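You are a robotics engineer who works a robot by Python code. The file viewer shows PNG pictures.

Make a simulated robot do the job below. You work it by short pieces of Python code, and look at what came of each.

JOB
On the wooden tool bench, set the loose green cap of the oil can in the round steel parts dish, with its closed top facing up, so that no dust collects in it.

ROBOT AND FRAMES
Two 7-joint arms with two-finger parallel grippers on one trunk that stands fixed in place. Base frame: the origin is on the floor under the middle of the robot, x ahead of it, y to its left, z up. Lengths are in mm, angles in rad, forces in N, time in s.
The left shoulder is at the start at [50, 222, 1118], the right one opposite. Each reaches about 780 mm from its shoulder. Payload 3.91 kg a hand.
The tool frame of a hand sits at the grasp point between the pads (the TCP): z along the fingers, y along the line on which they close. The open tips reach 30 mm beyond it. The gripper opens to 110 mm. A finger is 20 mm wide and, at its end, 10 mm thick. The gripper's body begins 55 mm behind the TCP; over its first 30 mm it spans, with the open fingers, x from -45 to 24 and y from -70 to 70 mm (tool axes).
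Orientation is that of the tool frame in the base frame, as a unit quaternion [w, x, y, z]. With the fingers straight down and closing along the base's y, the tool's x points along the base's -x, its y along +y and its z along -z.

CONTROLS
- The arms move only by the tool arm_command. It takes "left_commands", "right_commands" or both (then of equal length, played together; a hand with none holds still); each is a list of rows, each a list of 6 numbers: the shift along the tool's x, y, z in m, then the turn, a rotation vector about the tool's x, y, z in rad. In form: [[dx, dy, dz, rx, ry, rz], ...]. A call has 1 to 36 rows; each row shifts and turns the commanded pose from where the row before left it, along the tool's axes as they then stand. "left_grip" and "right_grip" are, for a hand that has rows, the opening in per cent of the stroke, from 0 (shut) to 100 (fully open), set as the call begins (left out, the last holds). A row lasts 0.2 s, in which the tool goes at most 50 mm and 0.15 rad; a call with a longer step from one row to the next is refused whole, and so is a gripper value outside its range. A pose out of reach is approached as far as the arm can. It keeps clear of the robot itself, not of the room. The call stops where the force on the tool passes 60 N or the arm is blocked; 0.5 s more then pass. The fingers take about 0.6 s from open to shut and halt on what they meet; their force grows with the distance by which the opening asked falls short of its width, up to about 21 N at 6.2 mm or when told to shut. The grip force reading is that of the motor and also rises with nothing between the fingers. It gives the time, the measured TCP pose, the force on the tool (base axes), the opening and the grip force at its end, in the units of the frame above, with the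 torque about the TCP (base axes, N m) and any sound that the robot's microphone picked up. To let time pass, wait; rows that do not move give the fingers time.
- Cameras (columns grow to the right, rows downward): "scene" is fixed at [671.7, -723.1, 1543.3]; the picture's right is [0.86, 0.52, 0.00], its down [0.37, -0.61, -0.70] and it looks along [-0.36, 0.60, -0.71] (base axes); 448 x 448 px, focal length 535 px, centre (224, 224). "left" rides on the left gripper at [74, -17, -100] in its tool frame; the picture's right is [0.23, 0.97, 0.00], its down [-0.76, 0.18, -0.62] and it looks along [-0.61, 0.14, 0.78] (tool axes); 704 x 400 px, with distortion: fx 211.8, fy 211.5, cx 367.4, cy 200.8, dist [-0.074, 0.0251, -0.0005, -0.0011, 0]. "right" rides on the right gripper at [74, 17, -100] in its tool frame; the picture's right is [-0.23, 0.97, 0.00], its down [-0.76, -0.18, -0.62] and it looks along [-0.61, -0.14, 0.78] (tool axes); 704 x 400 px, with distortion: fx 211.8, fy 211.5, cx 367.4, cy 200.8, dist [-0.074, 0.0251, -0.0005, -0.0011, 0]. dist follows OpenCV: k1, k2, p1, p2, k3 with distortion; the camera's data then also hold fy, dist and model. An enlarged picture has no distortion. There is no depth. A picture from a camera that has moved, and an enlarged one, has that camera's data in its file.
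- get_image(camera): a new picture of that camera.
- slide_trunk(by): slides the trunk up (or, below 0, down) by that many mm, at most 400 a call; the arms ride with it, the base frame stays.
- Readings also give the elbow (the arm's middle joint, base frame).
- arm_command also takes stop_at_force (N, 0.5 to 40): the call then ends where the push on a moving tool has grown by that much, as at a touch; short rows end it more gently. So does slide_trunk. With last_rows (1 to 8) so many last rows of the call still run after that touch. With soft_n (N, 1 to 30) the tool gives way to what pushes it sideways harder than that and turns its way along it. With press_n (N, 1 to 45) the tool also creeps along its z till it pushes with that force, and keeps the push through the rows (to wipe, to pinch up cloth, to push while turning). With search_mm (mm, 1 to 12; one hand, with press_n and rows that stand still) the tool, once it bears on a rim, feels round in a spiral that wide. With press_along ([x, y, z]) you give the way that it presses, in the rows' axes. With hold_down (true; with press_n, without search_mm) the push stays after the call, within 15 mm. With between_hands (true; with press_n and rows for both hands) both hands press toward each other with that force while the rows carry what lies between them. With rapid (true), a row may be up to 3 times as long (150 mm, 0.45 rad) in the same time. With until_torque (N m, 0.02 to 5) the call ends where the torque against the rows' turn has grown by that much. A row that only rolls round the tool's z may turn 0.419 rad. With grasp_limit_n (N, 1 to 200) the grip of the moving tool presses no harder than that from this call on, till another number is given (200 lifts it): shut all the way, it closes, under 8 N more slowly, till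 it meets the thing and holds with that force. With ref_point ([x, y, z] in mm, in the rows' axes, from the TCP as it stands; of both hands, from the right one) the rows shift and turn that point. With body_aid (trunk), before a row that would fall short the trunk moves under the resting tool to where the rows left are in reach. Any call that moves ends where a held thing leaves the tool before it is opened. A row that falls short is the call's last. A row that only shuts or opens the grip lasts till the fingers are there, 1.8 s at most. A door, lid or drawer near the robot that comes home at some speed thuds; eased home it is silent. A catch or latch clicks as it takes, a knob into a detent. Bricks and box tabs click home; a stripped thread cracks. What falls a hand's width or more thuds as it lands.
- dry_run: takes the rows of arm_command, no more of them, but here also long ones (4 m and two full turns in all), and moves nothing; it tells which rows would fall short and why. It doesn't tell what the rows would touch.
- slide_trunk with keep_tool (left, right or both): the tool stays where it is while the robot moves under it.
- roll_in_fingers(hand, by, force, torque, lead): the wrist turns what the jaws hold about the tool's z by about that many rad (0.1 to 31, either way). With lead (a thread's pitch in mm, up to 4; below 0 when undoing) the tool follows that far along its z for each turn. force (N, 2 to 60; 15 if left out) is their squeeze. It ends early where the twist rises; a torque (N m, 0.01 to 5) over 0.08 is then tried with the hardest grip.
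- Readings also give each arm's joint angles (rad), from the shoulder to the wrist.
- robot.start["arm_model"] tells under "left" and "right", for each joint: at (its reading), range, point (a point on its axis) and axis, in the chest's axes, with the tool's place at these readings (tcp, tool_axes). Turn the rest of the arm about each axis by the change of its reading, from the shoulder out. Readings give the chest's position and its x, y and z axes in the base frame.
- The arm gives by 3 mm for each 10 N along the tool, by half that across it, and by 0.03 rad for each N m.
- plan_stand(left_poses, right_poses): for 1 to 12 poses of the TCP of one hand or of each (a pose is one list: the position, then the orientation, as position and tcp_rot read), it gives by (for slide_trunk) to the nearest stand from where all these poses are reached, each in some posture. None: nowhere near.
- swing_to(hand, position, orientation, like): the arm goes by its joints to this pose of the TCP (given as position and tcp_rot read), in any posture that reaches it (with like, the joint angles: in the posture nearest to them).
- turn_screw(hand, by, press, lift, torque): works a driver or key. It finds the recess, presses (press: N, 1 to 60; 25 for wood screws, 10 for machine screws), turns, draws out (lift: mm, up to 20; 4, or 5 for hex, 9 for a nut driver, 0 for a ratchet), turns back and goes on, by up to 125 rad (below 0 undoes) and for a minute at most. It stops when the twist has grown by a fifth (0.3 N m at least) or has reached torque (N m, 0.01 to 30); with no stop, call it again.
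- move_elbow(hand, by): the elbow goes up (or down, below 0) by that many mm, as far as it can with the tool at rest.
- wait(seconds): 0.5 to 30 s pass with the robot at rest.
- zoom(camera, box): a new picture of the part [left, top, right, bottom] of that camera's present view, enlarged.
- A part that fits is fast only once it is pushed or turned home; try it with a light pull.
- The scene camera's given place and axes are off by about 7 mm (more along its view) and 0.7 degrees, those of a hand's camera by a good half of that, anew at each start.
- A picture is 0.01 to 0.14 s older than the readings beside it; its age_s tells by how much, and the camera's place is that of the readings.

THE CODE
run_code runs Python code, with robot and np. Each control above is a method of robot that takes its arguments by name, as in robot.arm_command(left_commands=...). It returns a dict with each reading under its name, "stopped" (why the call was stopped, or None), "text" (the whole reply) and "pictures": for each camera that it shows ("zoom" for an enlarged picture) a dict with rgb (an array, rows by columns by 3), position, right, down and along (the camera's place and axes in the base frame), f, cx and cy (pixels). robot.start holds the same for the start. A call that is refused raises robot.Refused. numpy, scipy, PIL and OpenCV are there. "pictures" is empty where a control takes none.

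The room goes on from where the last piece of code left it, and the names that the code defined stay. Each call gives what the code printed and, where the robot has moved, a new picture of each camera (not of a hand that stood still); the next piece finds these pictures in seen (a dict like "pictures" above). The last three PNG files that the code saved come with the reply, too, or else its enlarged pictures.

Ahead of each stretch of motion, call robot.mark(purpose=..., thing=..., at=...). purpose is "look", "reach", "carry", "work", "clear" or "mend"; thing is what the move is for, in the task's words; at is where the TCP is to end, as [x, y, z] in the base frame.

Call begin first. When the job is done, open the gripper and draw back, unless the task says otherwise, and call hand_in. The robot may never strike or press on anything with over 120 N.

Request:
begin()

```text
The code runs in /workdir/runs/start0.
time: 0.0
left_position: [397.8, -74.0, 1191.7]
left_tcp_rot: [0.001, -0.002, 1.0, 0.0]
left_contact_force: [0.0, -0.2, 0.9]
left_torque: [0.03, 0.02, -0.02]
left_grip_width: 110.0
left_gripper_force: 0.1
left_joint angles: [2.077, -0.098, -1.332, 1.052, -1.194, 1.958, -1.854]
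left_elbow: [304.9, 173.6, 1266.4]
right_position: [240.6, -323.7, 1207.6]
right_tcp_rot: [0.0, 0.0, 1.0, 0.001]
right_contact_force: [0.7, 0.0, -0.4]
right_torque: [-0.01, 0.01, -0.02]
right_grip_width: 110.1
right_gripper_force: 0.1
right_joint angles: [0.276, 2.112, 0.478, 1.986, -0.712, 1.948, -2.492]
right_elbow: [24.1, -472.6, 1281.4]
trunk travel left (down, up): [-360.0, 123.0]
chest position: [0.2, -0.2, 1118.0]
chest axes: [[1.0, 0.0, 0.0], [0.0, 1.0, 0.0], [0.0, 0.0, 1.0]]
at 0 s; pictures: scene, right, left
```

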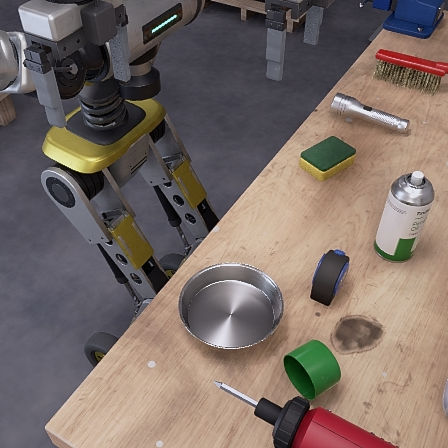

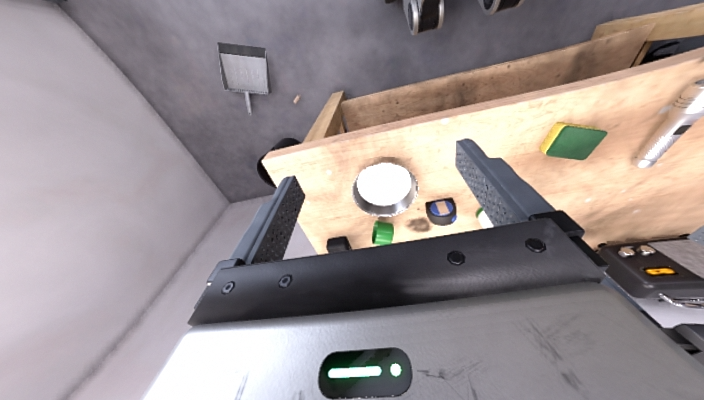

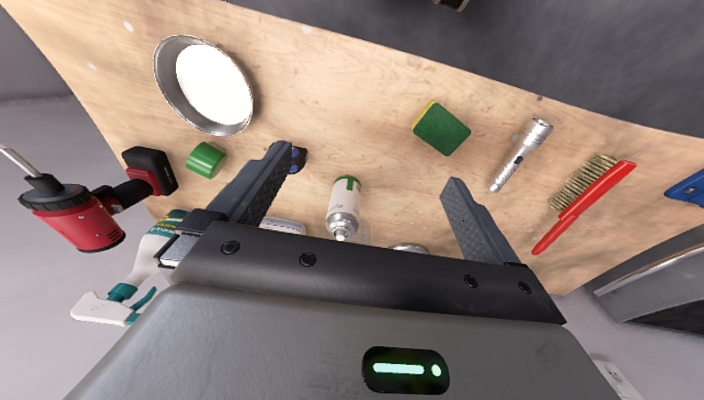

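```python
import json
print(robot.start.keys())
for k,p in robot.start['pictures'].items():
    print(k,{a:b for a,b in p.items() if a!='rgb'})
print(robot.start['arm_model'])
z1=robot.zoom(camera='scene',box=[265,320,365,420])
z2=robot.zoom(camera='right',box=[350,200,416,266])
z3=robot.zoom(camera='left',box=[165,120,245,200])
for z in (z1,z2,z3):
    print({a:(b if a!='rgb' else b.shape) for a,b in z['pictures']['zoom'].items()})
```

```text
dict_keys(['stopped', 'text', 'time', 'left_position', 'left_tcp_rot', 'left_contact_force', 'left_torque', 'left_grip_width', 'left_gripper_force', 'left_joint angles', 'left_elbow', 'right_position', 'right_tcp_rot', 'right_contact_force', 'right_torque', 'right_grip_width', 'right_gripper_force', 'right_joint angles', 'right_elbow', 'trunk travel left (down, up)', 'chest position', 'chest axes', 'pictures', 'arm_model'])
scene {'position': array([ 671.7, -723.1, 1543.3]), 'right': array([0.8559, 0.5171, 0.    ]), 'down': array([ 0.368 , -0.6091, -0.7026]), 'along': array([-0.3633,  0.6014, -0.7116]), 'f': 534.7, 'cx': 224.0, 'cy': 224.0, 'age_s': 0.117}
right {'position': array([ 166. , -306.6, 1308.7]), 'right': array([2.257e-01, 9.742e-01, 2.000e-04]), 'down': array([ 0.762 , -0.1767,  0.6229]), 'along': array([ 0.6069, -0.1404, -0.7823]), 'f': 211.8, 'cx': 367.4, 'cy': 200.8, 'fy': 211.5, 'dist': array([-0.074 ,  0.0251, -0.0005, -0.0011,  0.    ]), 'model': 'radial', 'age_s': 0.113}
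left {'position': array([ 323.9,  -90.2, 1290.8]), 'right': array([-2.299e-01,  9.732e-01, -2.000e-04]), 'down': array([0.7613, 0.18  , 0.6229]), 'along': array([ 0.6062,  0.143 , -0.7823]), 'f': 211.8, 'cx': 367.4, 'cy': 200.8, 'fy': 211.5, 'dist': array([-0.074 ,  0.0251, -0.0005, -0.0011,  0.    ]), 'model': 'radial', 'age_s': 0.108}
{'left': {'at': [2.07764, -0.09774, -1.33238, 1.05243, -1.1945, 1.95861, -1.85354], 'range': [[-1.15192, 2.96706], [-0.40143, 2.56563], [-2.56563, 2.56563], [0.03491, 2.51327], [-2.86234, 2.86234], [-2.00713, 2.00713], [-3.00197, 3.00197]], 'point': [[50.0, 157.8, 0.0], [50.0, 222.2, 0.0], [127.7, 213.5, 43.1], [305.0, 173.9, 147.0], [346.0, 99.9, 188.7], [396.8, -74.1, 262.9], [396.8, -74.1, 207.9]], 'axis': [[0.0, -1.0, 0.0], [-0.4855, 0.0, 0.8743], [-0.8701, 0.0976, -0.4831], [0.4516, -0.235, -0.8607], [-0.2595, 0.8884, -0.3787], [0.9599, 0.2804, 0.0001], [-0.0002, 0.0005, 1.0]], 'slides': [False, False, False, False, False, False, False], 'tcp': [396.8, -74.2, 72.9], 'tool_axes': [[-1.0, -0.0014, -0.0002], [-0.0014, 1.0, -0.0005], [0.0002, -0.0005, -1.0]]}, 'right': {'at': [0.27524, 2.11185, 0.47822, 1.98618, -0.71157, 1.94744, -2.49216], 'range': [[-1.15192, 2.96706], [-0.40143, 2.56563], [-2.56563, 2.56563], [0.03491, 2.51327], [-2.86234, 2.86234], [-2.00713, 2.00713], [-3.00197, 3.00197]], 'point': [[50.0, -157.8, 0.0], [50.0, -222.2, 0.0], [37.5, -298.8, 44.3], [23.3, -472.6, 159.9], [95.0, -434.5, 207.9], [239.9, -324.3, 280.0], [239.9, -324.3, 225.0]], 'axis': [[0.0, -1.0, 0.0], [-0.9624, 0.0, -0.2717], [-0.1399, -0.8572, 0.4957], [-0.6497, 0.4573, 0.6073], [0.7401, 0.5628, 0.368], [-0.6053, 0.796, 0.0001], [0.0001, 0.0002, -1.0]], 'slides': [False, False, False, False, False, False, False], 'tcp': [239.9, -324.2, 90.0], 'tool_axes':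 [[-1.0, -0.0007, -0.0001], [-0.0007, 1.0, 0.0002], [0.0001, 0.0002, -1.0]]}}
{'position': array([ 671.7, -723.1, 1543.3]), 'right': array([0.8559, 0.5171, 0.    ]), 'down': array([ 0.368 , -0.6091, -0.7026]), 'along': array([-0.3633,  0.6014, -0.7116]), 'f': 2395.7, 'cx': -183.7, 'cy': -430.1, 'age_s': 0.117, 'rgb': (448, 448, 3)}
{'position': array([ 166. , -306.6, 1308.7]), 'right': array([2.257e-01, 9.742e-01, 2.000e-04]), 'down': array([ 0.762 , -0.1767,  0.6229]), 'along': array([ 0.6069, -0.1404, -0.7823]), 'f': 1257.8, 'cx': 257.7, 'cy': 4.7, 'age_s': 0.113, 'rgb': (397, 704, 3)}
{'position': array([ 323.9,  -90.2, 1290.8]), 'right': array([-2.299e-01,  9.732e-01, -2.000e-04]), 'down': array([0.7613, 0.18  , 0.6229]), 'along': array([ 0.6062,  0.143 , -0.7823]), 'f': 997.0, 'cx': 1146.6, 'cy': 400.0, 'age_s': 0.108, 'rgb': (397, 704, 3)}
at 0 s; pictures: 002_zoom.png, 003_zoom.png, 004_zoom.png
```

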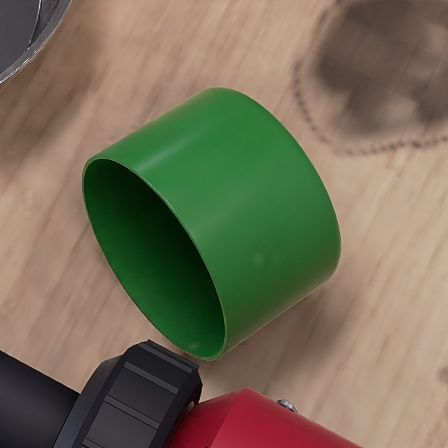

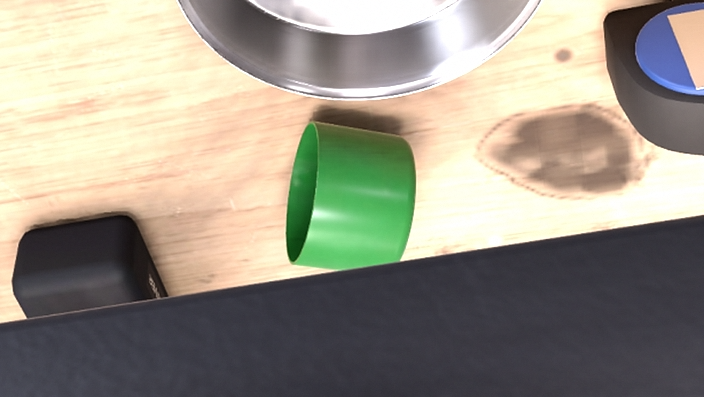

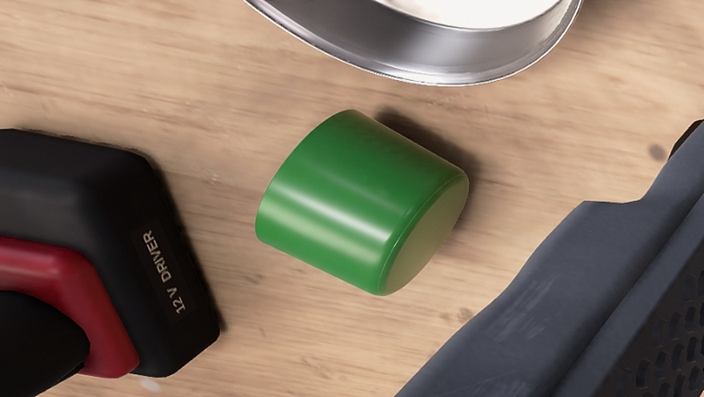

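```python
import cv2
from PIL import Image
from scipy.spatial.transform import Rotation as Rot
from scipy.optimize import least_squares
S0=robot.start['pictures']
Z1,Z2,Z3=[z['pictures']['zoom'] for z in (z1,z2,z3)]
def axes(p):
    M=np.array([p['right'],p['down'],p['along']],float).T
    u,s,vt=np.linalg.svd(M); return u@vt
def ray(p,uv):
    K=np.array([[p['f'],0,p['cx']],[0,p.get('fy',p['f']),p['cy']],[0,0,1.]])
    d=np.array(p.get('dist',np.zeros(5)),float)
    n=cv2.undistortPointsIter(np.array([[uv]],float),K,d,None,None,(3,100,1e-9))[0,0]
    v=axes(p)@np.array([n[0],n[1],1]); return np.array(p['position'],float),v/np.linalg.norm(v)
def proj(p,X):
    X=np.atleast_2d(X).astype(float)
    c=(X-p['position'])@axes(p)
    K=np.array([[p['f'],0,p['cx']],[0,p.get('fy',p['f']),p['cy']],[0,0,1.]])
    d=np.array(p.get('dist',np.zeros(5)),float)
    return cv2.projectPoints(c,np.zeros(3),np.zeros(3),K,d)[0][:,0]
def tri(*obs):
    A=np.zeros((3,3));b=np.zeros(3);rs=[]
    for p,uv in obs:
        o,v=ray(p,uv);P=np.eye(3)-np.outer(v,v);A+=P;b+=P@o;rs.append((o,P))
    X=np.linalg.solve(A,b)
    return X.round(1),[round(float(np.linalg.norm(P@(X-o))),1) for o,P in rs]
def onz(p,uv,z):
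    o,v=ray(p,uv);return o+v*(z-o[2])/v[2]
print('cap',tri((Z1,(212,224)),(Z2,(351,198)),(Z3,(362,203))))
print('spot',tri((Z2,(562,56)),(Z3,(657,151))))
print('dish',tri((S0['scene'],(231,305)),(S0['right'],(386,187)),(S0['left'],(206,86))))
z4=robot.zoom(camera='scene',box=[160,230,310,380])
z5=robot.zoom(camera='right',box=[330,145,450,225])
z6=robot.zoom(camera='left',box=[130,20,290,150])
Z4,Z5,Z6=[z['pictures']['zoom'] for z in (z4,z5,z6)]
```

```text
cap (array([ 587.4, -361.7,  917.2]), [0.6, 1.1, 0.7])
spot (array([ 555.6, -256.5,  881.7]), [0.9, 0.9])
dish (array([ 442.3, -328.8,  917.1]), [2.6, 2.1, 3.0])
at 0 s; pictures: 005_zoom.png, 006_zoom.png, 007_zoom.png
```

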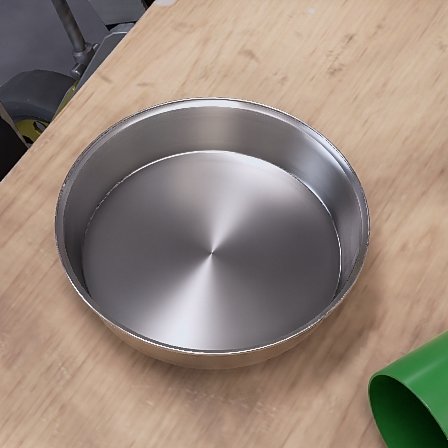

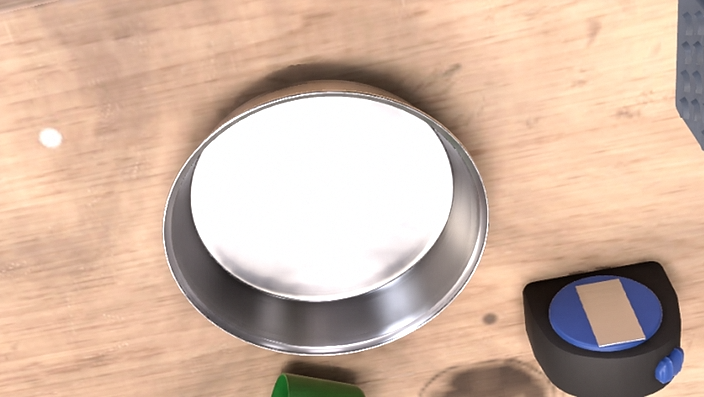

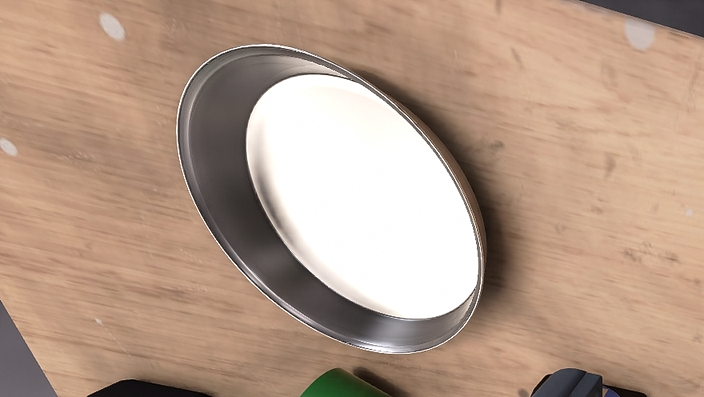

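```python
print('white spot',tri((Z5,(50,138)),(Z6,(112,26)),(S0['scene'],(151.5,364.5))))
def circ(c,n,r,N=240):
    n=np.array(n,float);n/=np.linalg.norm(n)
    a=np.cross(n,[1,0,0]) if abs(n[0])<.9 else np.cross(n,[0,1,0]);a/=np.linalg.norm(a);b=np.cross(n,a)
    t=np.linspace(0,2*np.pi,N,endpoint=False)
    return np.array(c)+r*(np.outer(np.cos(t),a)+np.outer(np.sin(t),b))
def sd(poly,pts):
    poly=np.array(poly,float);pts=np.array(pts,float)
    a=poly;b=np.roll(poly,-1,0);ab=b-a
    t=np.clip(((pts[:,None]-a)*ab).sum(2)/(ab*ab).sum(1),0,1)
    d=np.linalg.norm(pts[:,None]-(a+t[...,None]*ab),axis=2).min(1)
    s=np.array([cv2.pointPolygonTest(poly.astype(np.float32),(float(x),float(y)),False) for x,y in pts])
    return d*np.where(s>=0,-1,1)
rim=[(Z4,[(55,228),(208,97),(370,222),(215,354),(100,315),(325,318)]),
     (Z5,[(163,228),(330,90),(489,215),(325,355)]),
     (Z6,[(177,128),(260,44),(486,268),(395,353)])]
def f(x): return np.concatenate([sd(proj(p,circ(x[:3],[0,0,1],x[3])),pts) for p,pts in rim])
r=least_squares(f,[442,-329,917,80],diff_step=1e-4);print('rim',r.x,r.fun.round(1))
bot=[(Z4,[(205,151),(341,262),(110,193),(300,180)]),
     (Z5,[(191,195),(453,185),(322,300)]),
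     (Z6,[(246,140),(310,74),(415,319)])]
def f(x): return np.concatenate([sd(proj(p,circ(x[:3],[0,0,1],x[3])),pts) for p,pts in bot])
r2=least_squares(f,[442,-329,885,70],diff_step=1e-4);print('bot',r2.x,r2.fun.round(1))
def gmask(p):
    a=p['rgb'].astype(int)
    m=((a[...,1]>a[...,0]+8)&(a[...,1]>a[...,2]+5)).astype(np.uint8)
    m=cv2.morphologyEx(m,cv2.MORPH_OPEN,np.ones((3,3)))
    cs,_=cv2.findContours(m,cv2.RETR_EXTERNAL,cv2.CHAIN_APPROX_NONE)
    return max(cs,key=cv2.contourArea)[:,0]
from scipy.spatial import ConvexHull
def cylsil(p,c,ax,r,L,r2=None):
    c=np.array(c);ax=np.array(ax)
    P=np.vstack([circ(c-ax*L/2,ax,r,90),circ(c+ax*(L/2-2),ax,r2 or r,90),circ(c+ax*(L/2),ax,(r2 or r)-2,90)])
    q=proj(p,P);return q[ConvexHull(q).vertices]
cts=[gmask(p)[::6] for p in (Z1,Z2,Z3)]
cts[1]=cts[1][cts[1][:,1]<258]
def f(x):
    ax=[np.cos(x[3]),np.sin(x[3]),0]
    return np.concatenate([sd(cylsil(p,x[:3],ax,x[4],x[5],x[6])+x[7+2*i:9+2*i],c) for i,(p,c) in enumerate(zip((Z1,Z2,Z3),cts))]+[x[7:]*0.3])
r3=least_squares(f,[587,-362,915,1.57,32,50,32,.1,.1,.1,.1,.1,.1],loss='soft_l1');print('cap',r3.x.round(2),np.abs(r3.fun).mean())
x=r3.x;ims=[]
for i,p in enumerate((Z1,Z2,Z3)):
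    im=p['rgb'].copy();ax=np.array([np.cos(x[3]),np.sin(x[3]),0])
    for s,rr in((-1,x[4]),(1,x[6])):
        cv2.polylines(im,[(proj(p,circ(x[:3]+s*ax*x[5]/2,ax,rr))+x[7+2*i:9+2*i]).round().astype(np.int32)],True,(255,0,255),1)
    ims.append(im[:397, (0 if i==0 else 150):(448 if i==0 else 550)])
Image.fromarray(np.hstack(ims)).save('fit.png')
z7=robot.zoom(camera='left',box=[0,110,220,340]);Z7=z7['pictures']['zoom'];Image.fromarray(Z7['rgb']).save('a.png')
z8=robot.zoom(camera='scene',box=[200,200,448,448]);Z8=z8['pictures']['zoom'];Image.fromarray(Z8['rgb']).save('b.png')
```

```text
white spot (array([ 392.1, -449.5,  883.7]), [1.7, 2.4, 2.0])
rim [ 447.87140916 -329.59029565  925.11721018   74.05064393] [ 4.9  2.7 -2.5 -1.4  2.2 -1.9  3.6 -1.3 -2.4  3.  -4.2 -4.1  4.3  1.2]
bot [ 447.78223874 -329.6691568   897.89898837   61.88601391] [ 1.4 -1.7  3.  -0.3  4.  -1.3  1.2 -4.4 -1.9  1.9]
cap [ 607.32 -342.71  907.85    1.13   31.85   44.4    31.15  -87.51   -3.99
  -46.96   -2.84  -76.92  -39.77] 1.6938873354259307
at 0 s; pictures: fit.png, a.png, b.png
```

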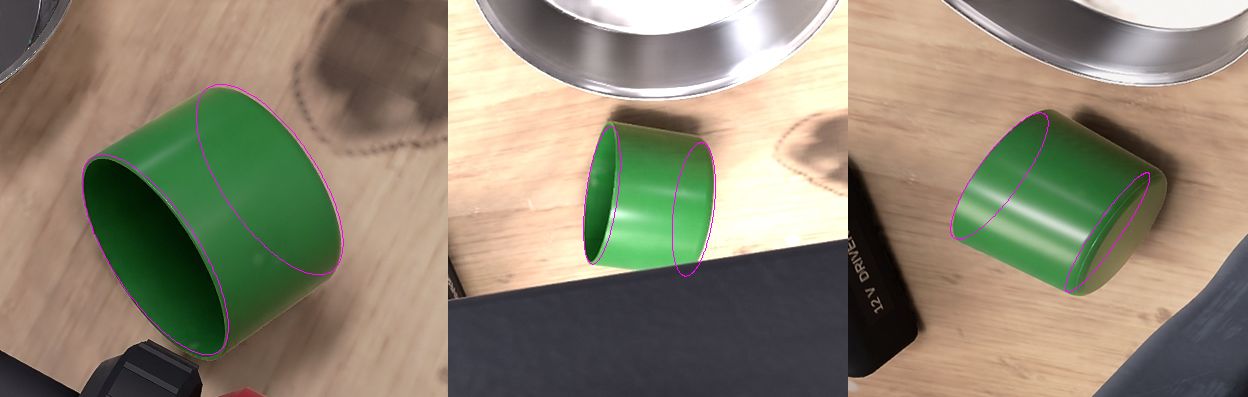

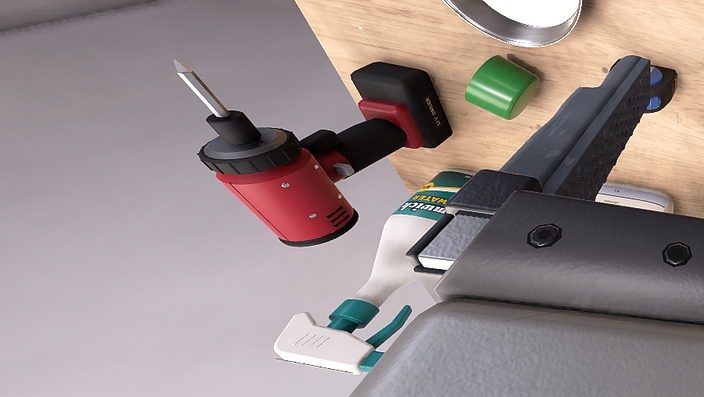

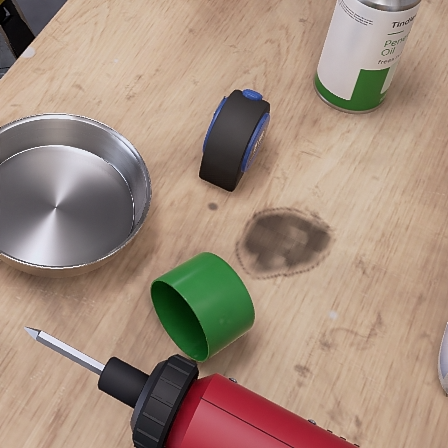

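```python
sil=[[(82,180),(87,160),(102,150),(160,116),(205,90),(222,87),(250,97),(290,132),(322,180),(340,235),(338,270),(325,285),(275,320),(225,354),(208,360),(170,343),(130,298),(97,240)],
     [(313,121),(360,128),(400,137),(412,150),(416,185),(411,230),(402,258),(293,264),(286,235),(290,185),(301,140),(325,268)],
     [(350,109),(410,137),(462,168),(469,185),(455,228),(425,268),(385,295),(320,270),(262,243),(255,228),(268,185),(300,143),(328,118)]]
mouth=[[(100,158),(140,177),(180,222),(212,280),(226,335)],[(317,140),(316,190),(308,235)],[]]
def f(x):
    ax=np.array([np.cos(x[3]),np.sin(x[3]),0]);out=[]
    for i,p in enumerate((Z1,Z2,Z3)):
        o=x[7+2*i:9+2*i]
        out.append(sd(cylsil(p,x[:3],ax,x[4],x[5],x[6])+o,sil[i]))
        if mouth[i]: out.append(sd(proj(p,circ(x[:3]-ax*x[5]/2,ax,x[4]))+o,mouth[i]))
    return np.concatenate(out+[x[7:]*0.3])
r3=least_squares(f,[587,-362,915,1.4,32,50,32,.1,.1,.1,.1,.1,.1]);print('cap',r3.x.round(2),np.abs(r3.fun).mean())
x=r3.x;ims=[]
for i,p in enumerate((Z1,Z2,Z3)):
    im=p['rgb'].copy();ax=np.array([np.cos(x[3]),np.sin(x[3]),0])
    for s,rr in((-1,x[4]),(1,x[6])):
        cv2.polylines(im,[(proj(p,circ(x[:3]+s*ax*x[5]/2,ax,rr))+x[7+2*i:9+2*i]).round().astype(np.int32)],True,(255,0,255),1)
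    ims.append(im[:397, (0 if i==0 else 150):(448 if i==0 else 550)])
Image.fromarray(np.hstack(ims)).save('fit.png')
print('bit tip',tri((Z7,(176,60)),(Z8,(25,328))))
print('chuck front',tri((Z7,(224,118)),(Z8,(106,371))))
print('screw',tri((Z7,(285,185)),(Z8,(233,380))))
for n,p,uv in [('drill base',Z7,(452,133)),('drill base',Z3,(220,335)),('tape',Z8,(215,187)),('can base',Z8,(348,90)),('bottle',Z8,(446,385)),('bottle',Z7,(455,172))]:
    print(n,onz(p,uv,884).round())
print('tape top',tri((Z8,(252,95)),(Z5,(668,366))))
print('can top',tri((S0['scene'],(417,175)),(S0['left'],(341,236))))
# ortho maps
def ortho(p,z,x0=250,x1=950,y0=-650,y1=150):
    xs,ys=np.meshgrid(np.arange(x1,x0,-1.),np.arange(y1,y0,-1.),indexing='ij')
    q=proj(p,np.c_[xs.ravel(),ys.ravel(),np.full(xs.size,z)]).reshape(xs.shape+(2,)).astype(np.float32)
    im=cv2.remap(p['rgb'],q[...,0],q[...,1],cv2.INTER_LINEAR)
    for X in range(300,x1,100): cv2.line(im,(0,x1-X),(im.shape[1],x1-X),(0,255,255),1);cv2.putText(im,str(X),(2,x1-X-2),0,.4,(255,0,0))
    for Y in range(-600,y1,100): cv2.line(im,(y1-Y,0),(y1-Y,im.shape[0]),(0,255,255),1);cv2.putText(im,str(Y),(y1-Y+2,12),0,.4,(255,0,0))
    return im
Image.fromarray(np.hstack([ortho(S0['scene'],884),ortho(S0['left'],884)])).save('o.png')
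z9=robot.zoom(camera='left',box=[230,130,470,270]);Image.fromarray(z9['pictures']['zoom']['rgb']).save('a.png')
```

```text
cap [ 588.11 -360.78  916.1     1.13   32.23   44.51   31.93   -4.24   -3.21
   -1.97    3.42    3.94    1.07] 0.7532489125952083
bit tip (array([ 526.2, -499. , 1045.4]), [1.7, 1.7])
chuck front (array([ 577.2, -498.5, 1046.9]), [1.4, 1.4])
screw (array([ 638. , -474.9, 1059.8]), [0.3, 0.3])
drill base [ 704. -473.  884.]
drill base [ 705. -473.  884.]
tape [ 545. -236.  884.]
can base [605. -73. 884.]
bottle [ 757. -310.  884.]
bottle [ 784. -493.  884.]
tape top (array([ 545.5, -183. ,  948.3]), [0.4, 0.4])
can top (array([ 603.3,  -71.1, 1042.7]), [0.5, 0.5])
at 0 s; pictures: fit.png, o.png, a.png
```

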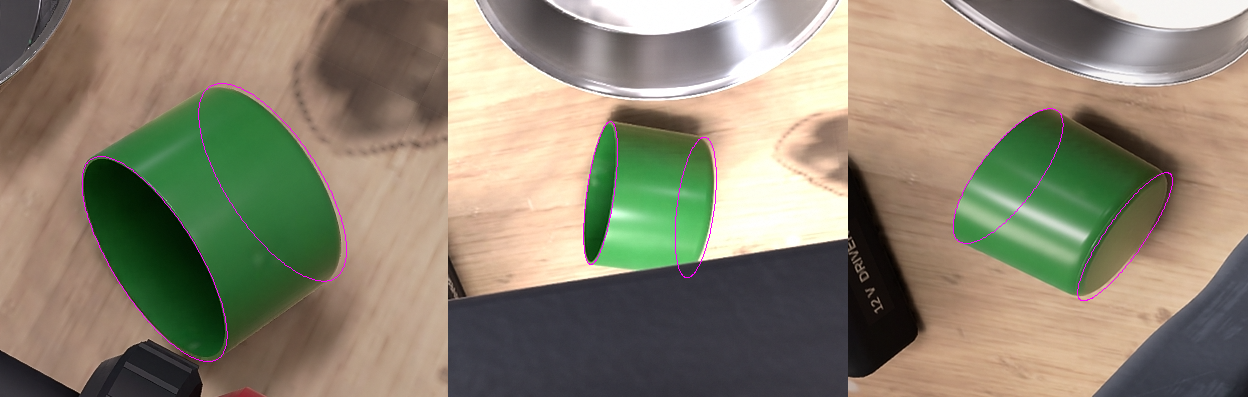

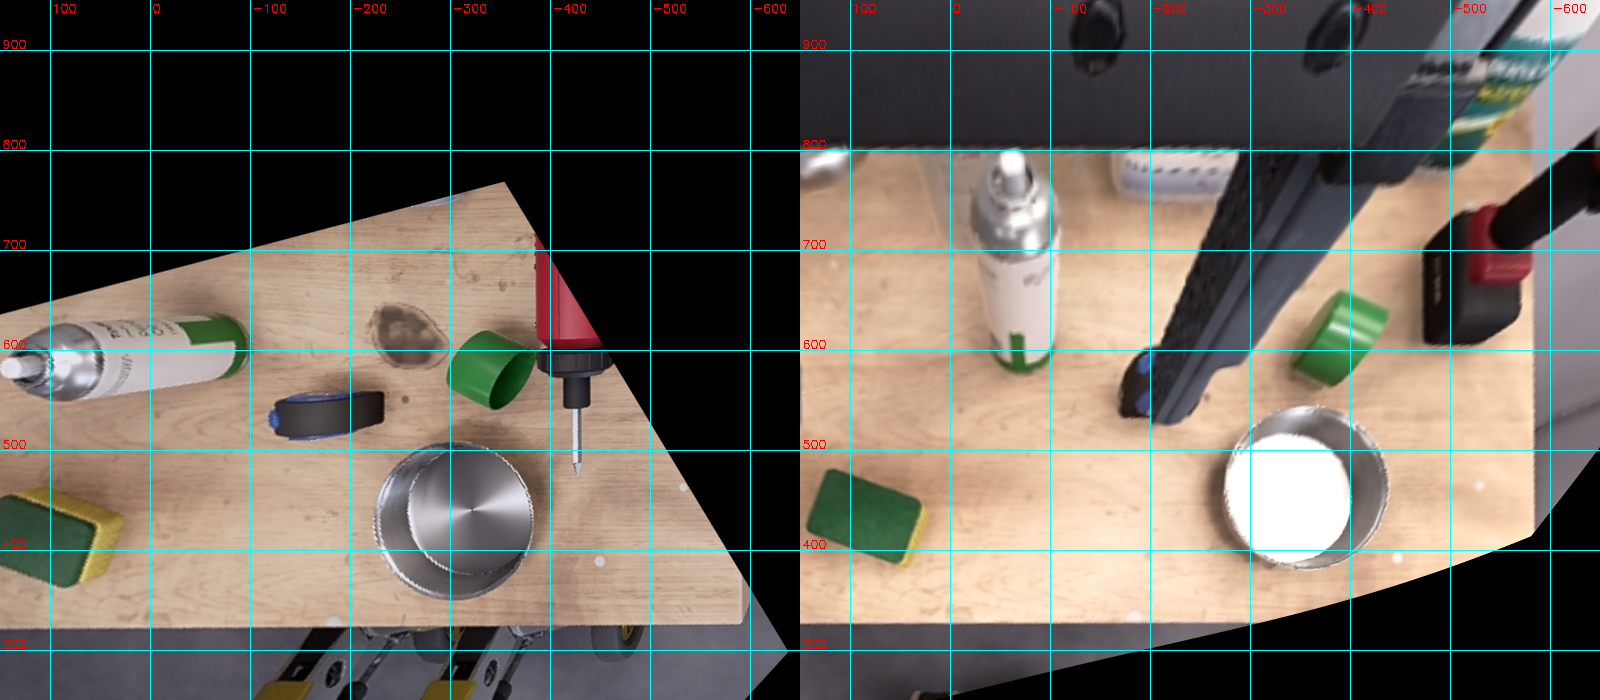

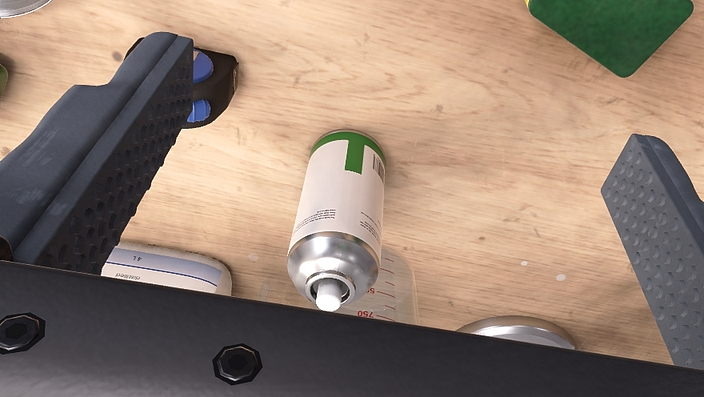

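```python
AM=robot.start['arm_model']['right']
def fk(q,chest=np.array([0,0,1118.])):
    R=np.eye(3);t=np.zeros(3);pts=[]
    for i in range(7):
        ax=np.array(AM['axis'][i]);ax=ax/np.linalg.norm(ax);p=np.array(AM['point'][i])
        pts.append(R@p+t+chest)
        Ri=Rot.from_rotvec(ax*(q[i]-AM['at'][i])).as_matrix()
        t=t+R@(p-Ri@p);R=R@Ri
    return R@np.array(AM['tcp'])+t+chest,R@np.array(AM['tool_axes']).T,np.array(pts)
lo,hi=np.array(AM['range']).T
def ik(P,R,q0):
    def f(q):
        p,r,_=fk(q);return np.r_[(p-P),300*Rot.from_matrix(r.T@R).as_rotvec(),2*(q-q0)]
    s=least_squares(f,np.clip(q0,lo+1e-3,hi-1e-3),bounds=(lo,hi));return s.x,np.linalg.norm(s.fun[:6])
def Rq(q): return Rot.from_quat([q[1],q[2],q[3],q[0]]).as_matrix()
def qR(R): q=Rot.from_matrix(R).as_quat();return [float(q[3]),float(q[0]),float(q[1]),float(q[2])]
UP=np.array([0,0,1.])
def grasp(C,th,al,be,off=8,tip=18,sg=1):
    a=np.array([np.cos(th),np.sin(th),0]);b=np.array([a[1],-a[0],0]);al,be=np.radians([al,be])
    u=UP*np.cos(be)-b*np.sin(be)
    z=-(np.sin(al)*a+np.cos(al)*u);x=sg*(np.cos(al)*a-np.sin(al)*u)
    return C+off*a-tip*z,np.c_[x,np.cross(z,x),z]
def place(D,yaw,al,off=8,tip=18,sg=1):
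    al=np.radians(al);h=np.array([np.cos(np.radians(yaw)),np.sin(np.radians(yaw)),0])
    z=np.cos(al)*h-np.sin(al)*UP;x=sg*(np.cos(al)*UP+np.sin(al)*h)
    return D+off*UP-tip*z,np.c_[x,np.cross(z,x),z]
def rows_of(poses,P,R):
    out=[]
    for p,r in poses:
        out.append(list(map(float,np.r_[R.T@(p-P)/1000,Rot.from_matrix(R.T@r).as_rotvec()])));P,R=p,r
    return out
def line(P0,R0,P1,R1,n):
    rv=Rot.from_matrix(R0.T@R1).as_rotvec()
    return [(P0+(P1-P0)*s,R0@Rot.from_rotvec(rv*s).as_matrix()) for s in np.arange(1,n+1)/n]
C=np.array([588.1,-360.8,916.1]);TH=1.13
P0=np.array(robot.start['right_position']);R0=Rq(robot.start['right_tcp_rot']);q0=np.array(robot.start['right_joint angles'])
for sg in (1,-1):
  for al,be in [(30,8),(35,10),(40,12)]:
    Pg,Rg=grasp(C,TH,al,be,sg=sg);Pp=Pg-Rg[:,2]*40+UP*50
    Pd,Rd=place(np.array([447,-329,918.]),50,al,sg=sg)
    q=q0.copy();print('---',sg,al,be)
    way=[(P0,R0),(Pp,Rg),(Pg,Rg),(Pg+UP*80,Rg),(Pd+UP*70,Rd),(Pd,Rd)]
    for A,B in zip(way,way[1:]):
        em=0
        for p,r in line(*A,*B,10): q,e=ik(p,r,q);em=max(em,e)
        print(q.round(2),round(em,1),fk(q)[2][[3,5]].round().tolist())
    print(robot.dry_run(right_commands=rows_of(way[1:],P0,R0))['text'])
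z=robot.zoom(camera='scene',box=[0,0,150,150])
z=robot.zoom(camera='right',box=[544,200,704,360])
```

```text
--- 1 30 8
[-1.15  2.57  1.04  1.17 -1.56  1.69 -0.64] 58.4 [[291.0, -370.0, 1214.0], [554.0, -255.0, 1188.0]]
[-1.15  2.57  0.79  1.24 -1.47  1.44 -0.58] 63.7 [[291.0, -372.0, 1210.0], [546.0, -275.0, 1117.0]]
[-1.15  2.57  1.    1.14 -1.55  1.67 -0.68] 61.6 [[291.0, -370.0, 1213.0], [559.0, -268.0, 1183.0]]
[-1.15  1.49  1.12  1.9  -0.81  0.77 -0.98] 19.6 [[48.0, -520.0, 1107.0], [331.0, -467.0, 1100.0]]
[-1.15  1.53  0.87  1.86 -0.64  0.61 -1.27] 0.0 [[58.0, -520.0, 1108.0], [331.0, -467.0, 1030.0]]
right hand would fall short: row 1, 2, 3, 4 (row 1: joint 1, 2 at its end (1 is at the shoulder); short by 61.0 mm and 0.314 rad; another posture of the arm reaches the last pose; with body_aid the robot looks for a place from which the rows are in reach)
--- 1 35 10
[-1.15  2.57  1.03  1.23 -1.63  1.72 -0.59] 68.6 [[291.0, -370.0, 1214.0], [548.0, -243.0, 1180.0]]
[-1.15  2.57  0.79  1.29 -1.54  1.48 -0.52] 73.1 [[291.0, -372.0, 1210.0], [541.0, -265.0, 1113.0]]
[-1.15  2.57  0.99  1.18 -1.62  1.7  -0.63] 70.9 [[291.0, -370.0, 1213.0], [554.0, -258.0, 1176.0]]
[-1.13  1.52  1.14  1.9  -0.93  0.83 -0.85] 27.7 [[55.0, -520.0, 1111.0], [337.0, -459.0, 1115.0]]
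[-1.15  1.55  0.92  1.87 -0.82  0.66 -1.08] 0.0 [[63.0, -520.0, 1110.0], [337.0, -459.0, 1045.0]]
right hand would fall short: row 1, 2, 3, 4 (row 1: joint 1, 2 at its end (1 is at the shoulder); short by 69.0 mm and 0.349 rad; another posture of the arm reaches the last pose; with body_aid the robot looks for a place from which the rows are in reach)
--- 1 40 12
[-1.15  2.57  1.02  1.27 -1.68  1.75 -0.53] 79.8 [[291.0, -370.0, 1214.0], [541.0, -233.0, 1171.0]]
[-1.15  2.57  0.79  1.32 -1.61  1.53 -0.47] 83.5 [[291.0, -372.0, 1210.0], [535.0, -257.0, 1108.0]]
[-1.15  2.57  0.99  1.23 -1.68  1.74 -0.58] 81.1 [[291.0, -370.0, 1213.0], [549.0, -249.0, 1168.0]]
[-1.13  1.55  1.17  1.9  -1.02  0.9  -0.74] 36.7 [[65.0, -520.0, 1116.0], [345.0, -451.0, 1130.0]]
[-1.15  1.57  0.96  1.88 -0.96  0.71 -0.92] 0.0 [[69.0, -520.0, 1114.0], [345.0, -451.0, 1060.0]]
right hand would fall short: row 1, 2, 3, 4 (row 1: joint 1, 2 at its end (1 is at the shoulder); short by 78.0 mm and 0.419 rad; another posture of the arm reaches the last pose; with body_aid the robot looks for a place from which the rows are in reach)
--- -1 30 8
[-1.12  2.57  0.97  1.62 -1.65  1.64 -3.  ] 171.3 [[288.0, -371.0, 1220.0], [480.0, -175.0, 1130.0]]
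[-1.15  2.57  0.74  1.64 -1.73  1.38 -3.  ] 169.5 [[291.0, -373.0, 1209.0], [475.0, -211.0, 1058.0]]
[-1.07  2.57  0.85  1.64 -1.65  1.56 -3.  ] 173.0 [[283.0, -372.0, 1230.0], [477.0, -189.0, 1119.0]]
[-0.26  2.26 -0.39  1.9  -2.48 -0.7  -2.15] 156.5 [[114.0, -457.0, 1290.0], [331.0, -467.0, 1100.0]]
[-0.46  2.09 -0.27  1.86 -2.51 -0.61 -2.28] 0.0 [[130.0, -484.0, 1237.0], [331.0, -467.0, 1030.0]]
right hand would fall short: row 1, 2, 3, 4, 5 (row 1: joint 6, 7 at its end (1 is at the shoulder); short by 206.0 mm and 0.628 rad; another posture of the arm reaches the last pose; with body_aid the robot looks for a place from which the rows are in reach)
--- -1 35 10
[-1.15  2.57  0.99  1.62 -1.69  1.71 -3.  ] 166.7 [[291.0, -370.0, 1213.0], [480.0, -171.0, 1124.0]]
[-1.15  2.57  0.74  1.64 -1.75  1.44 -3.  ] 165.0 [[291.0, -373.0, 1209.0], [474.0, -209.0, 1058.0]]
[-1.11  2.57  0.89  1.63 -1.69  1.65 -3.  ] 168.3 [[287.0, -371.0, 1221.0], [479.0, -185.0, 1114.0]]
[-0.22  2.25 -0.35  1.9  -2.69 -0.64 -1.94] 151.0 [[108.0, -459.0, 1290.0], [338.0, -460.0, 1115.0]]
[-0.42  2.08 -0.24  1.87 -2.73 -0.53 -2.06] 0.0 [[125.0, -484.0, 1239.0], [338.0, -460.0, 1045.0]]
right hand would fall short: row 1, 2, 3, 4, 5 (row 1: joint 6, 7 at its end (1 is at the shoulder); short by 203.0 mm and 0.611 rad; another posture of the arm reaches the last pose; with body_aid the robot looks for a place from which the rows are in reach)
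--- -1 40 12
[-1.15  2.57  0.98  1.63 -1.71  1.75 -3.  ] 163.9 [[291.0, -370.0, 1213.0], [478.0, -172.0, 1119.0]]
[-1.15  2.57  0.74  1.64 -1.76  1.5  -3.  ] 162.3 [[291.0, -373.0, 1209.0], [473.0, -209.0, 1057.0]]
[-1.15  2.57  0.93  1.61 -1.73  1.74 -3.  ] 164.5 [[291.0, -371.0, 1212.0], [482.0, -181.0, 1108.0]]
[-0.29  2.41 -0.37  1.9  -2.56 -0.68 -1.99] 146.2 [[130.0, -426.0, 1321.0], [345.0, -451.0, 1130.0]]
[-0.47  2.25 -0.27  1.88 -2.57 -0.55 -2.13] 0.0 [[149.0, -458.0, 1272.0], [345.0, -451.0, 1060.0]]
right hand would fall short: row 1, 2, 3, 4, 5 (row 1: joint 6, 7 at its end (1 is at the shoulder); short by 200.0 mm and 0.611 rad; another posture of the arm reaches the last pose; with body_aid the robot looks for a place from which the rows are in reach)
at 0 s; pictures: scene, 017_zoom.png, 018_zoom.png
```

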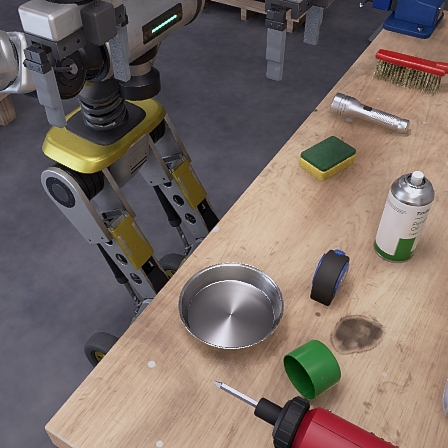

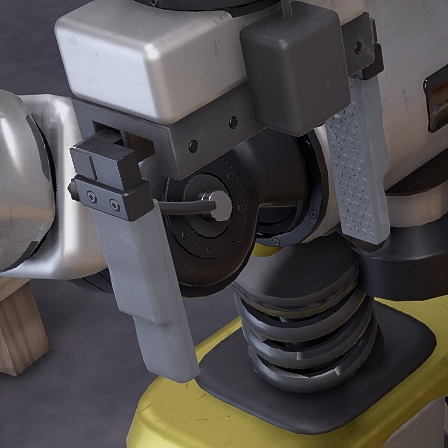

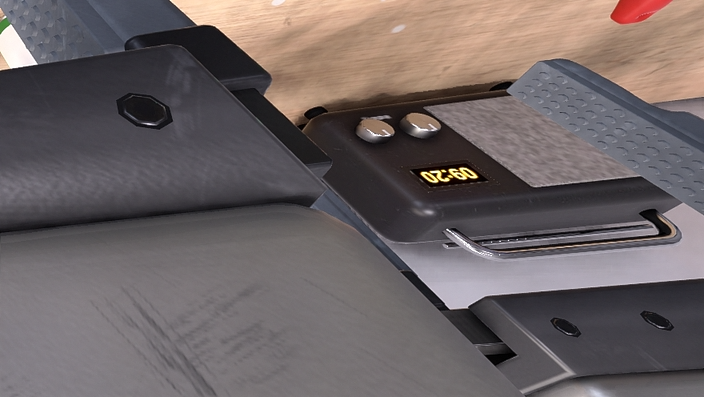

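```python
rng=np.random.default_rng(0)
for sg in (1,-1):
  for al,be in [(25,8),(30,10),(35,12),(40,12)]:
    Pg,Rg=grasp(C,TH,al,be,sg=sg);Pp=Pg+UP*70
    Pd,Rd=place(np.array([447,-329,918.]),50,al,sg=sg)
    print('---',sg,al,be,(Pg-190*Rg[:,2]).round())
    sols=[]
    for k in range(12):
        q,e=ik(Pg,Rg,rng.uniform(lo,hi))
        if e<1.5: sols.append(q)
    sols.sort(key=lambda q:np.abs(q-q0).sum())
    for q in sols[:5]: print(q.round(2),fk(q)[2][3].round())
    print(robot.plan_stand(right_poses=[list(map(float,p))+qR(r) for p,r in [(Pp,Rg),(Pg,Rg),(Pd,Rd)]])['text'])
```

```text
--- 1 25 8 [ 605. -263. 1103.]
[ 1.3  -0.23  0.88  0.78  1.77  1.66 -1.56] [ 336. -170. 1053.]
[ 1.24  0.32 -0.65  0.78 -2.86  1.96 -1.06] [ 326. -303. 1040.]
[ 1.86 -0.14  2.57  0.78  0.14  1.19 -1.22] [ 338. -192. 1187.]
[ 1.41 -0.29  1.2   0.78 -1.66 -1.54  1.58] [ 338. -156. 1078.]
[ 1.2   0.26 -0.47  0.78  0.08 -1.98  2.01] [ 327. -290. 1030.]
by: None
--- 1 30 10 [ 608. -246. 1093.]
[ 1.2  -0.14  0.51  0.76  2.03  1.77 -1.46] [ 332. -189. 1028.]
[ 1.77 -0.24  2.3   0.76  0.34  1.22 -1.25] [ 339. -166. 1164.]
[ 1.15  0.09 -0.11  0.76 -0.44 -1.94  1.86] [ 329. -247. 1016.]
[ 1.5  -0.33  1.49  0.76 -2.02 -1.42  1.68] [ 337. -144. 1099.]
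[ 1.56 -0.33  1.66  0.76 -2.17 -1.36  1.71] [ 338. -145. 1113.]
by: None
--- 1 35 12 [ 610. -231. 1083.]
[ 1.28  0.29 -0.87  0.73 -2.85  1.96 -0.96] [ 331. -294. 1047.]
[ 1.64  0.35 -1.97  0.73 -1.81  1.69 -0.71] [ 336. -306. 1131.]
[ 1.15  0.01  0.01  0.73 -0.68 -1.9   1.85] [ 330. -226. 1015.]
[ 1.32  0.32 -1.    0.73  0.42 -1.94  2.22] [ 331. -300. 1056.]
by: None
--- 1 40 12 [ 619. -219. 1072.]
[ 1.21 -0.11  0.35  0.61  2.02  1.79 -1.32] [ 334. -195. 1030.]
[ 1.38 -0.29  1.19  0.61  1.22  1.54 -1.34] [ 337. -156. 1070.]
[ 1.74 -0.17  2.57  0.61 -0.11  1.33 -1.01] [ 344. -181. 1152.]
[ 1.62  0.27 -2.02  0.61 -1.81  1.72 -0.74] [ 342. -283. 1124.]
[ 1.49  0.3  -1.56  0.61  0.9  -1.85  2.34] [ 340. -290. 1094.]
by: None
--- -1 25 8 [ 605. -263. 1103.]
[ 1.18  0.21 -0.34  0.78 -0.07 -1.98 -1.19] [ 328. -278. 1025.]
[ 1.25 -0.17  0.69  0.78  1.95  1.73  1.61] [ 335. -183. 1040.]
[ 1.27 -0.2   0.77  0.78  1.87  1.7   1.6 ] [ 336. -178. 1045.]
[ 1.44  0.44 -1.29  0.78 -2.24  1.83  2.28] [ 326. -332. 1087.]
[ 1.16  0.13 -0.12  0.78  2.82  1.96  1.85] [ 329. -257. 1019.]
by: None
--- -1 30 10 [ 608. -246. 1093.]
[ 1.25  0.29 -0.71  0.76  0.23 -1.97 -1.03] [ 328. -296. 1040.]
[ 1.16 -0.02  0.18  0.76  2.38  1.87  1.76] [ 331. -218. 1017.]
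[ 1.29  0.34 -0.87  0.76 -2.74  1.95  2.17] [ 328. -306. 1051.]
[ 1.39 -0.3   1.18  0.76  1.4   1.52  1.64] [ 336. -151. 1073.]
[ 1.43 -0.32  1.32  0.76  1.28  1.47  1.65] [ 337. -147. 1084.]
by: None
--- -1 35 12 [ 610. -231. 1083.]
[ 1.15 -0.    0.04  0.73 -0.72 -1.89 -1.31] [ 330. -223. 1015.]
[ 1.16  0.08 -0.16  0.73 -0.49 -1.93 -1.24] [ 330. -242. 1016.]
[ 1.17 -0.1   0.32  0.73  2.13  1.81  1.76] [ 331. -199. 1020.]
[ 1.28 -0.26  0.87  0.73  1.6   1.61  1.7 ] [ 333. -159. 1047.]
[ 1.44  0.37 -1.37  0.73  0.8  -1.87 -0.81] [ 333. -310. 1085.]
by: None
--- -1 40 12 [ 619. -219. 1072.]
[ 1.19 -0.04  0.12  0.61 -0.88 -1.85 -1.28] [ 334. -211. 1026.]
[ 1.22  0.12 -0.41  0.61 -0.31 -1.94 -1.14] [ 334. -249. 1032.]
[ 1.43 -0.3   1.35  0.61 -2.07 -1.49 -1.32] [ 338. -153. 1081.]
[ 1.43 -0.3   1.35  0.61 -2.07 -1.49 -1.32] [ 338. -153. 1081.]
[ 1.31  0.24 -0.93  0.61  0.26 -1.94 -0.97] [ 336. -276. 1055.]
by: None
at 0 s; pictures: scene
```

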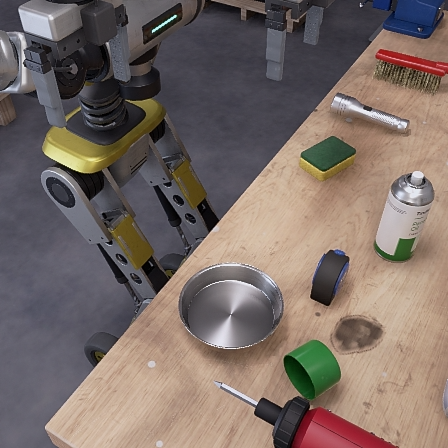

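```python
def ps(*pr): return robot.plan_stand(right_poses=[list(map(float,p))+qR(r) for p,r in pr])['text']
print(ps((P0,R0)))
for sg in (1,-1):
  for al,be in [(0,0),(25,8),(30,10),(35,12)]:
    Pg,Rg=grasp(C,TH,al,be,sg=sg);Pp=Pg+UP*70
    print(sg,al,be,ps((Pg,Rg)),ps((Pp,Rg)),[ (y,ps(place(np.array([447,-329,918.]),y,al,sg=sg))) for y in (-90,-45,0,50,90)])
```

```text
by: 0.0
1 0 0 by: 0.0 by: None [(-90, 'by: 0.0'), (-45, 'by: 0.0'), (0, 'by: 0.0'), (50, 'by: 0.0'), (90, 'by: -200.0')]
1 25 8 by: 0.0 by: None [(-90, 'by: 0.0'), (-45, 'by: 0.0'), (0, 'by: 0.0'), (50, 'by: 0.0'), (90, 'by: -100.0')]
1 30 10 by: None by: None [(-90, 'by: 0.0'), (-45, 'by: 0.0'), (0, 'by: 0.0'), (50, 'by: 0.0'), (90, 'by: -100.0')]
1 35 12 by: None by: None [(-90, 'by: 0.0'), (-45, 'by: 0.0'), (0, 'by: 0.0'), (50, 'by: 0.0'), (90, 'by: 0.0')]
-1 0 0 by: 0.0 by: None [(-90, 'by: 0.0'), (-45, 'by: 0.0'), (0, 'by: 0.0'), (50, 'by: 0.0'), (90, 'by: -200.0')]
-1 25 8 by: 0.0 by: None [(-90, 'by: 0.0'), (-45, 'by: 0.0'), (0, 'by: 0.0'), (50, 'by: 0.0'), (90, 'by: -100.0')]
-1 30 10 by: None by: None [(-90, 'by: 0.0'), (-45, 'by: 0.0'), (0, 'by: 0.0'), (50, 'by: 0.0'), (90, 'by: -100.0')]
-1 35 12 by: None by: None [(-90, 'by: 0.0'), (-45, 'by: 0.0'), (0, 'by: 0.0'), (50, 'by: 0.0'), (90, 'by: 0.0')]
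at 0 s; pictures: scene
```

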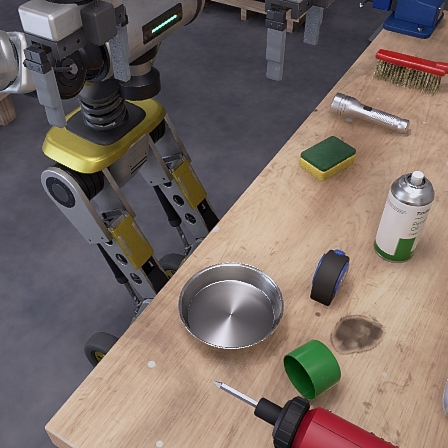

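```python
for x in (560,580,590,600,610,620,630):
    p=np.array([x,-222,928.])
    print(x,ps((p,R0)),robot.dry_run(right_commands=rows_of([(p,R0)],P0,R0))['text'])
for sg in (1,-1):
  for al,be,off,tip in [(30,10,8,18),(30,15,5,18),(30,18,5,18),(35,18,5,18),(35,22,5,18)]:
    Pg,Rg=grasp(C,TH,al,be,off,tip,sg=sg);Pp=Pg+UP*60-[15,0,0]
    print(sg,al,be,np.linalg.norm(Pg-190*Rg[:,2]-[50,-222,1118]).round(),ps((Pg,Rg)),ps((Pp,Rg)),robot.dry_run(right_commands=rows_of([(Pg,Rg)],P0,R0))['text'])
```

```text
560 by: 0.0 right hand would fall short: row 1 (row 1: joint 1, 2 at its end (1 is at the shoulder); short by 36.0 mm and 0.0 rad; another posture of the arm reaches the last pose; with body_aid the robot looks for a place from which the rows are in reach)
580 by: 0.0 right hand would fall short: row 1 (row 1: joint 1, 2 at its end (1 is at the shoulder); short by 55.0 mm and 0.0 rad; another posture of the arm reaches the last pose; with body_aid the robot looks for a place from which the rows are in reach)
590 by: 0.0 right hand would fall short: row 1 (row 1: joint 1, 2 at its end (1 is at the shoulder); short by 65.0 mm and 0.0 rad; another posture of the arm reaches the last pose; with body_aid the robot looks for a place from which the rows are in reach)
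600 by: 0.0 right hand would fall short: row 1 (row 1: joint 1, 2 at its end (1 is at the shoulder); short by 74.0 mm and 0.0 rad; another posture of the arm reaches the last pose; with body_aid the robot looks for a place from which the rows are in reach)
610 by: None right hand would fall short: row 1 (row 1: joint 1, 2 at its end (1 is at the shoulder); short by 84.0 mm and 0.0 rad; another posture of the arm reaches the last pose; with body_aid the robot looks for a place from which the rows are in reach)
620 by: None right hand would fall short: row 1 (row 1: joint 1, 2 at its end (1 is at the shoulder); short by 94.0 mm and 0.0 rad; another posture of the arm reaches the last pose; with body_aid the robot looks for a place from which the rows are in reach)
630 by: None right hand would fall short: row 1 (row 1: joint 1, 2 at its end (1 is at the shoulder); short by 103.0 mm and 0.0 rad; another posture of the arm reaches the last pose; with body_aid the robot looks for a place from which the rows are in reach)
1 30 10 559.0 by: None by: 0.0 right hand would fall short: row 1 (row 1: joint 1, 2 at its end (1 is at the shoulder); short by 62.0 mm and 0.279 rad; another posture of the arm reaches the last pose; with body_aid the robot looks for a place from which the rows are in reach)
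1 30 15 544.0 by: 0.0 by: 0.0 right hand would fall short: row 1 (row 1: joint 1, 2 at its end (1 is at the shoulder); short by 52.0 mm and 0.244 rad; another posture of the arm reaches the last pose; with body_aid the robot looks for a place from which the rows are in reach)
1 30 18 535.0 by: 0.0 by: 0.0 right hand would fall short: row 1 (row 1: joint 1, 2 at its end (1 is at the shoulder); short by 48.0 mm and 0.227 rad; another posture of the arm reaches the last pose; with body_aid the robot looks for a place from which the rows are in reach)
1 35 18 545.0 by: 0.0 by: 0.0 right hand would fall short: row 1 (row 1: joint 1, 2 at its end (1 is at the shoulder); short by 60.0 mm and 0.279 rad; another posture of the arm reaches the last pose; with body_aid the robot looks for a place from which the rows are in reach)
1 35 22 535.0 by: 0.0 by: 0.0 right hand would fall short: row 1 (row 1: joint 1, 2 at its end (1 is at the shoulder); short by 55.0 mm and 0.262 rad; another posture of the arm reaches the last pose; with body_aid the robot looks for a place from which the rows are in reach)
-1 30 10 559.0 by: None by: 0.0 right hand would fall short: row 1 (row 1: joint 1, 6, 7 at its end (1 is at the shoulder); short by 217.0 mm and 0.593 rad; another posture of the arm reaches the last pose; with body_aid the robot looks for a place from which the rows are in reach)
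-1 30 15 544.0 by: 0.0 by: 0.0 right hand would fall short: row 1 (row 1: joint 1, 6, 7 at its end (1 is at the shoulder); short by 208.0 mm and 0.559 rad; another posture of the arm reaches the last pose; with body_aid the robot looks for a place from which the rows are in reach)
-1 30 18 535.0 by: 0.0 by: 0.0 right hand would fall short: row 1 (row 1: joint 7 at its end (1 is at the shoulder); short by 206.0 mm and 0.541 rad; another posture of the arm reaches the last pose; with body_aid the robot looks for a place from which the rows are in reach)
-1 35 18 545.0 by: 0.0 by: 0.0 right hand would fall short: row 1 (row 1: joint 7 at its end (1 is at the shoulder); short by 204.0 mm and 0.559 rad; another posture of the arm reaches the last pose; with body_aid the robot looks for a place from which the rows are in reach)
-1 35 22 535.0 by: 0.0 by: 0.0 right hand would fall short: row 1 (row 1: joint 7 at its end (1 is at the shoulder); short by 193.0 mm and 0.524 rad; another posture of the arm reaches the last pose; with body_aid the robot looks for a place from which the rows are in reach)
at 0 s; pictures: scene
```

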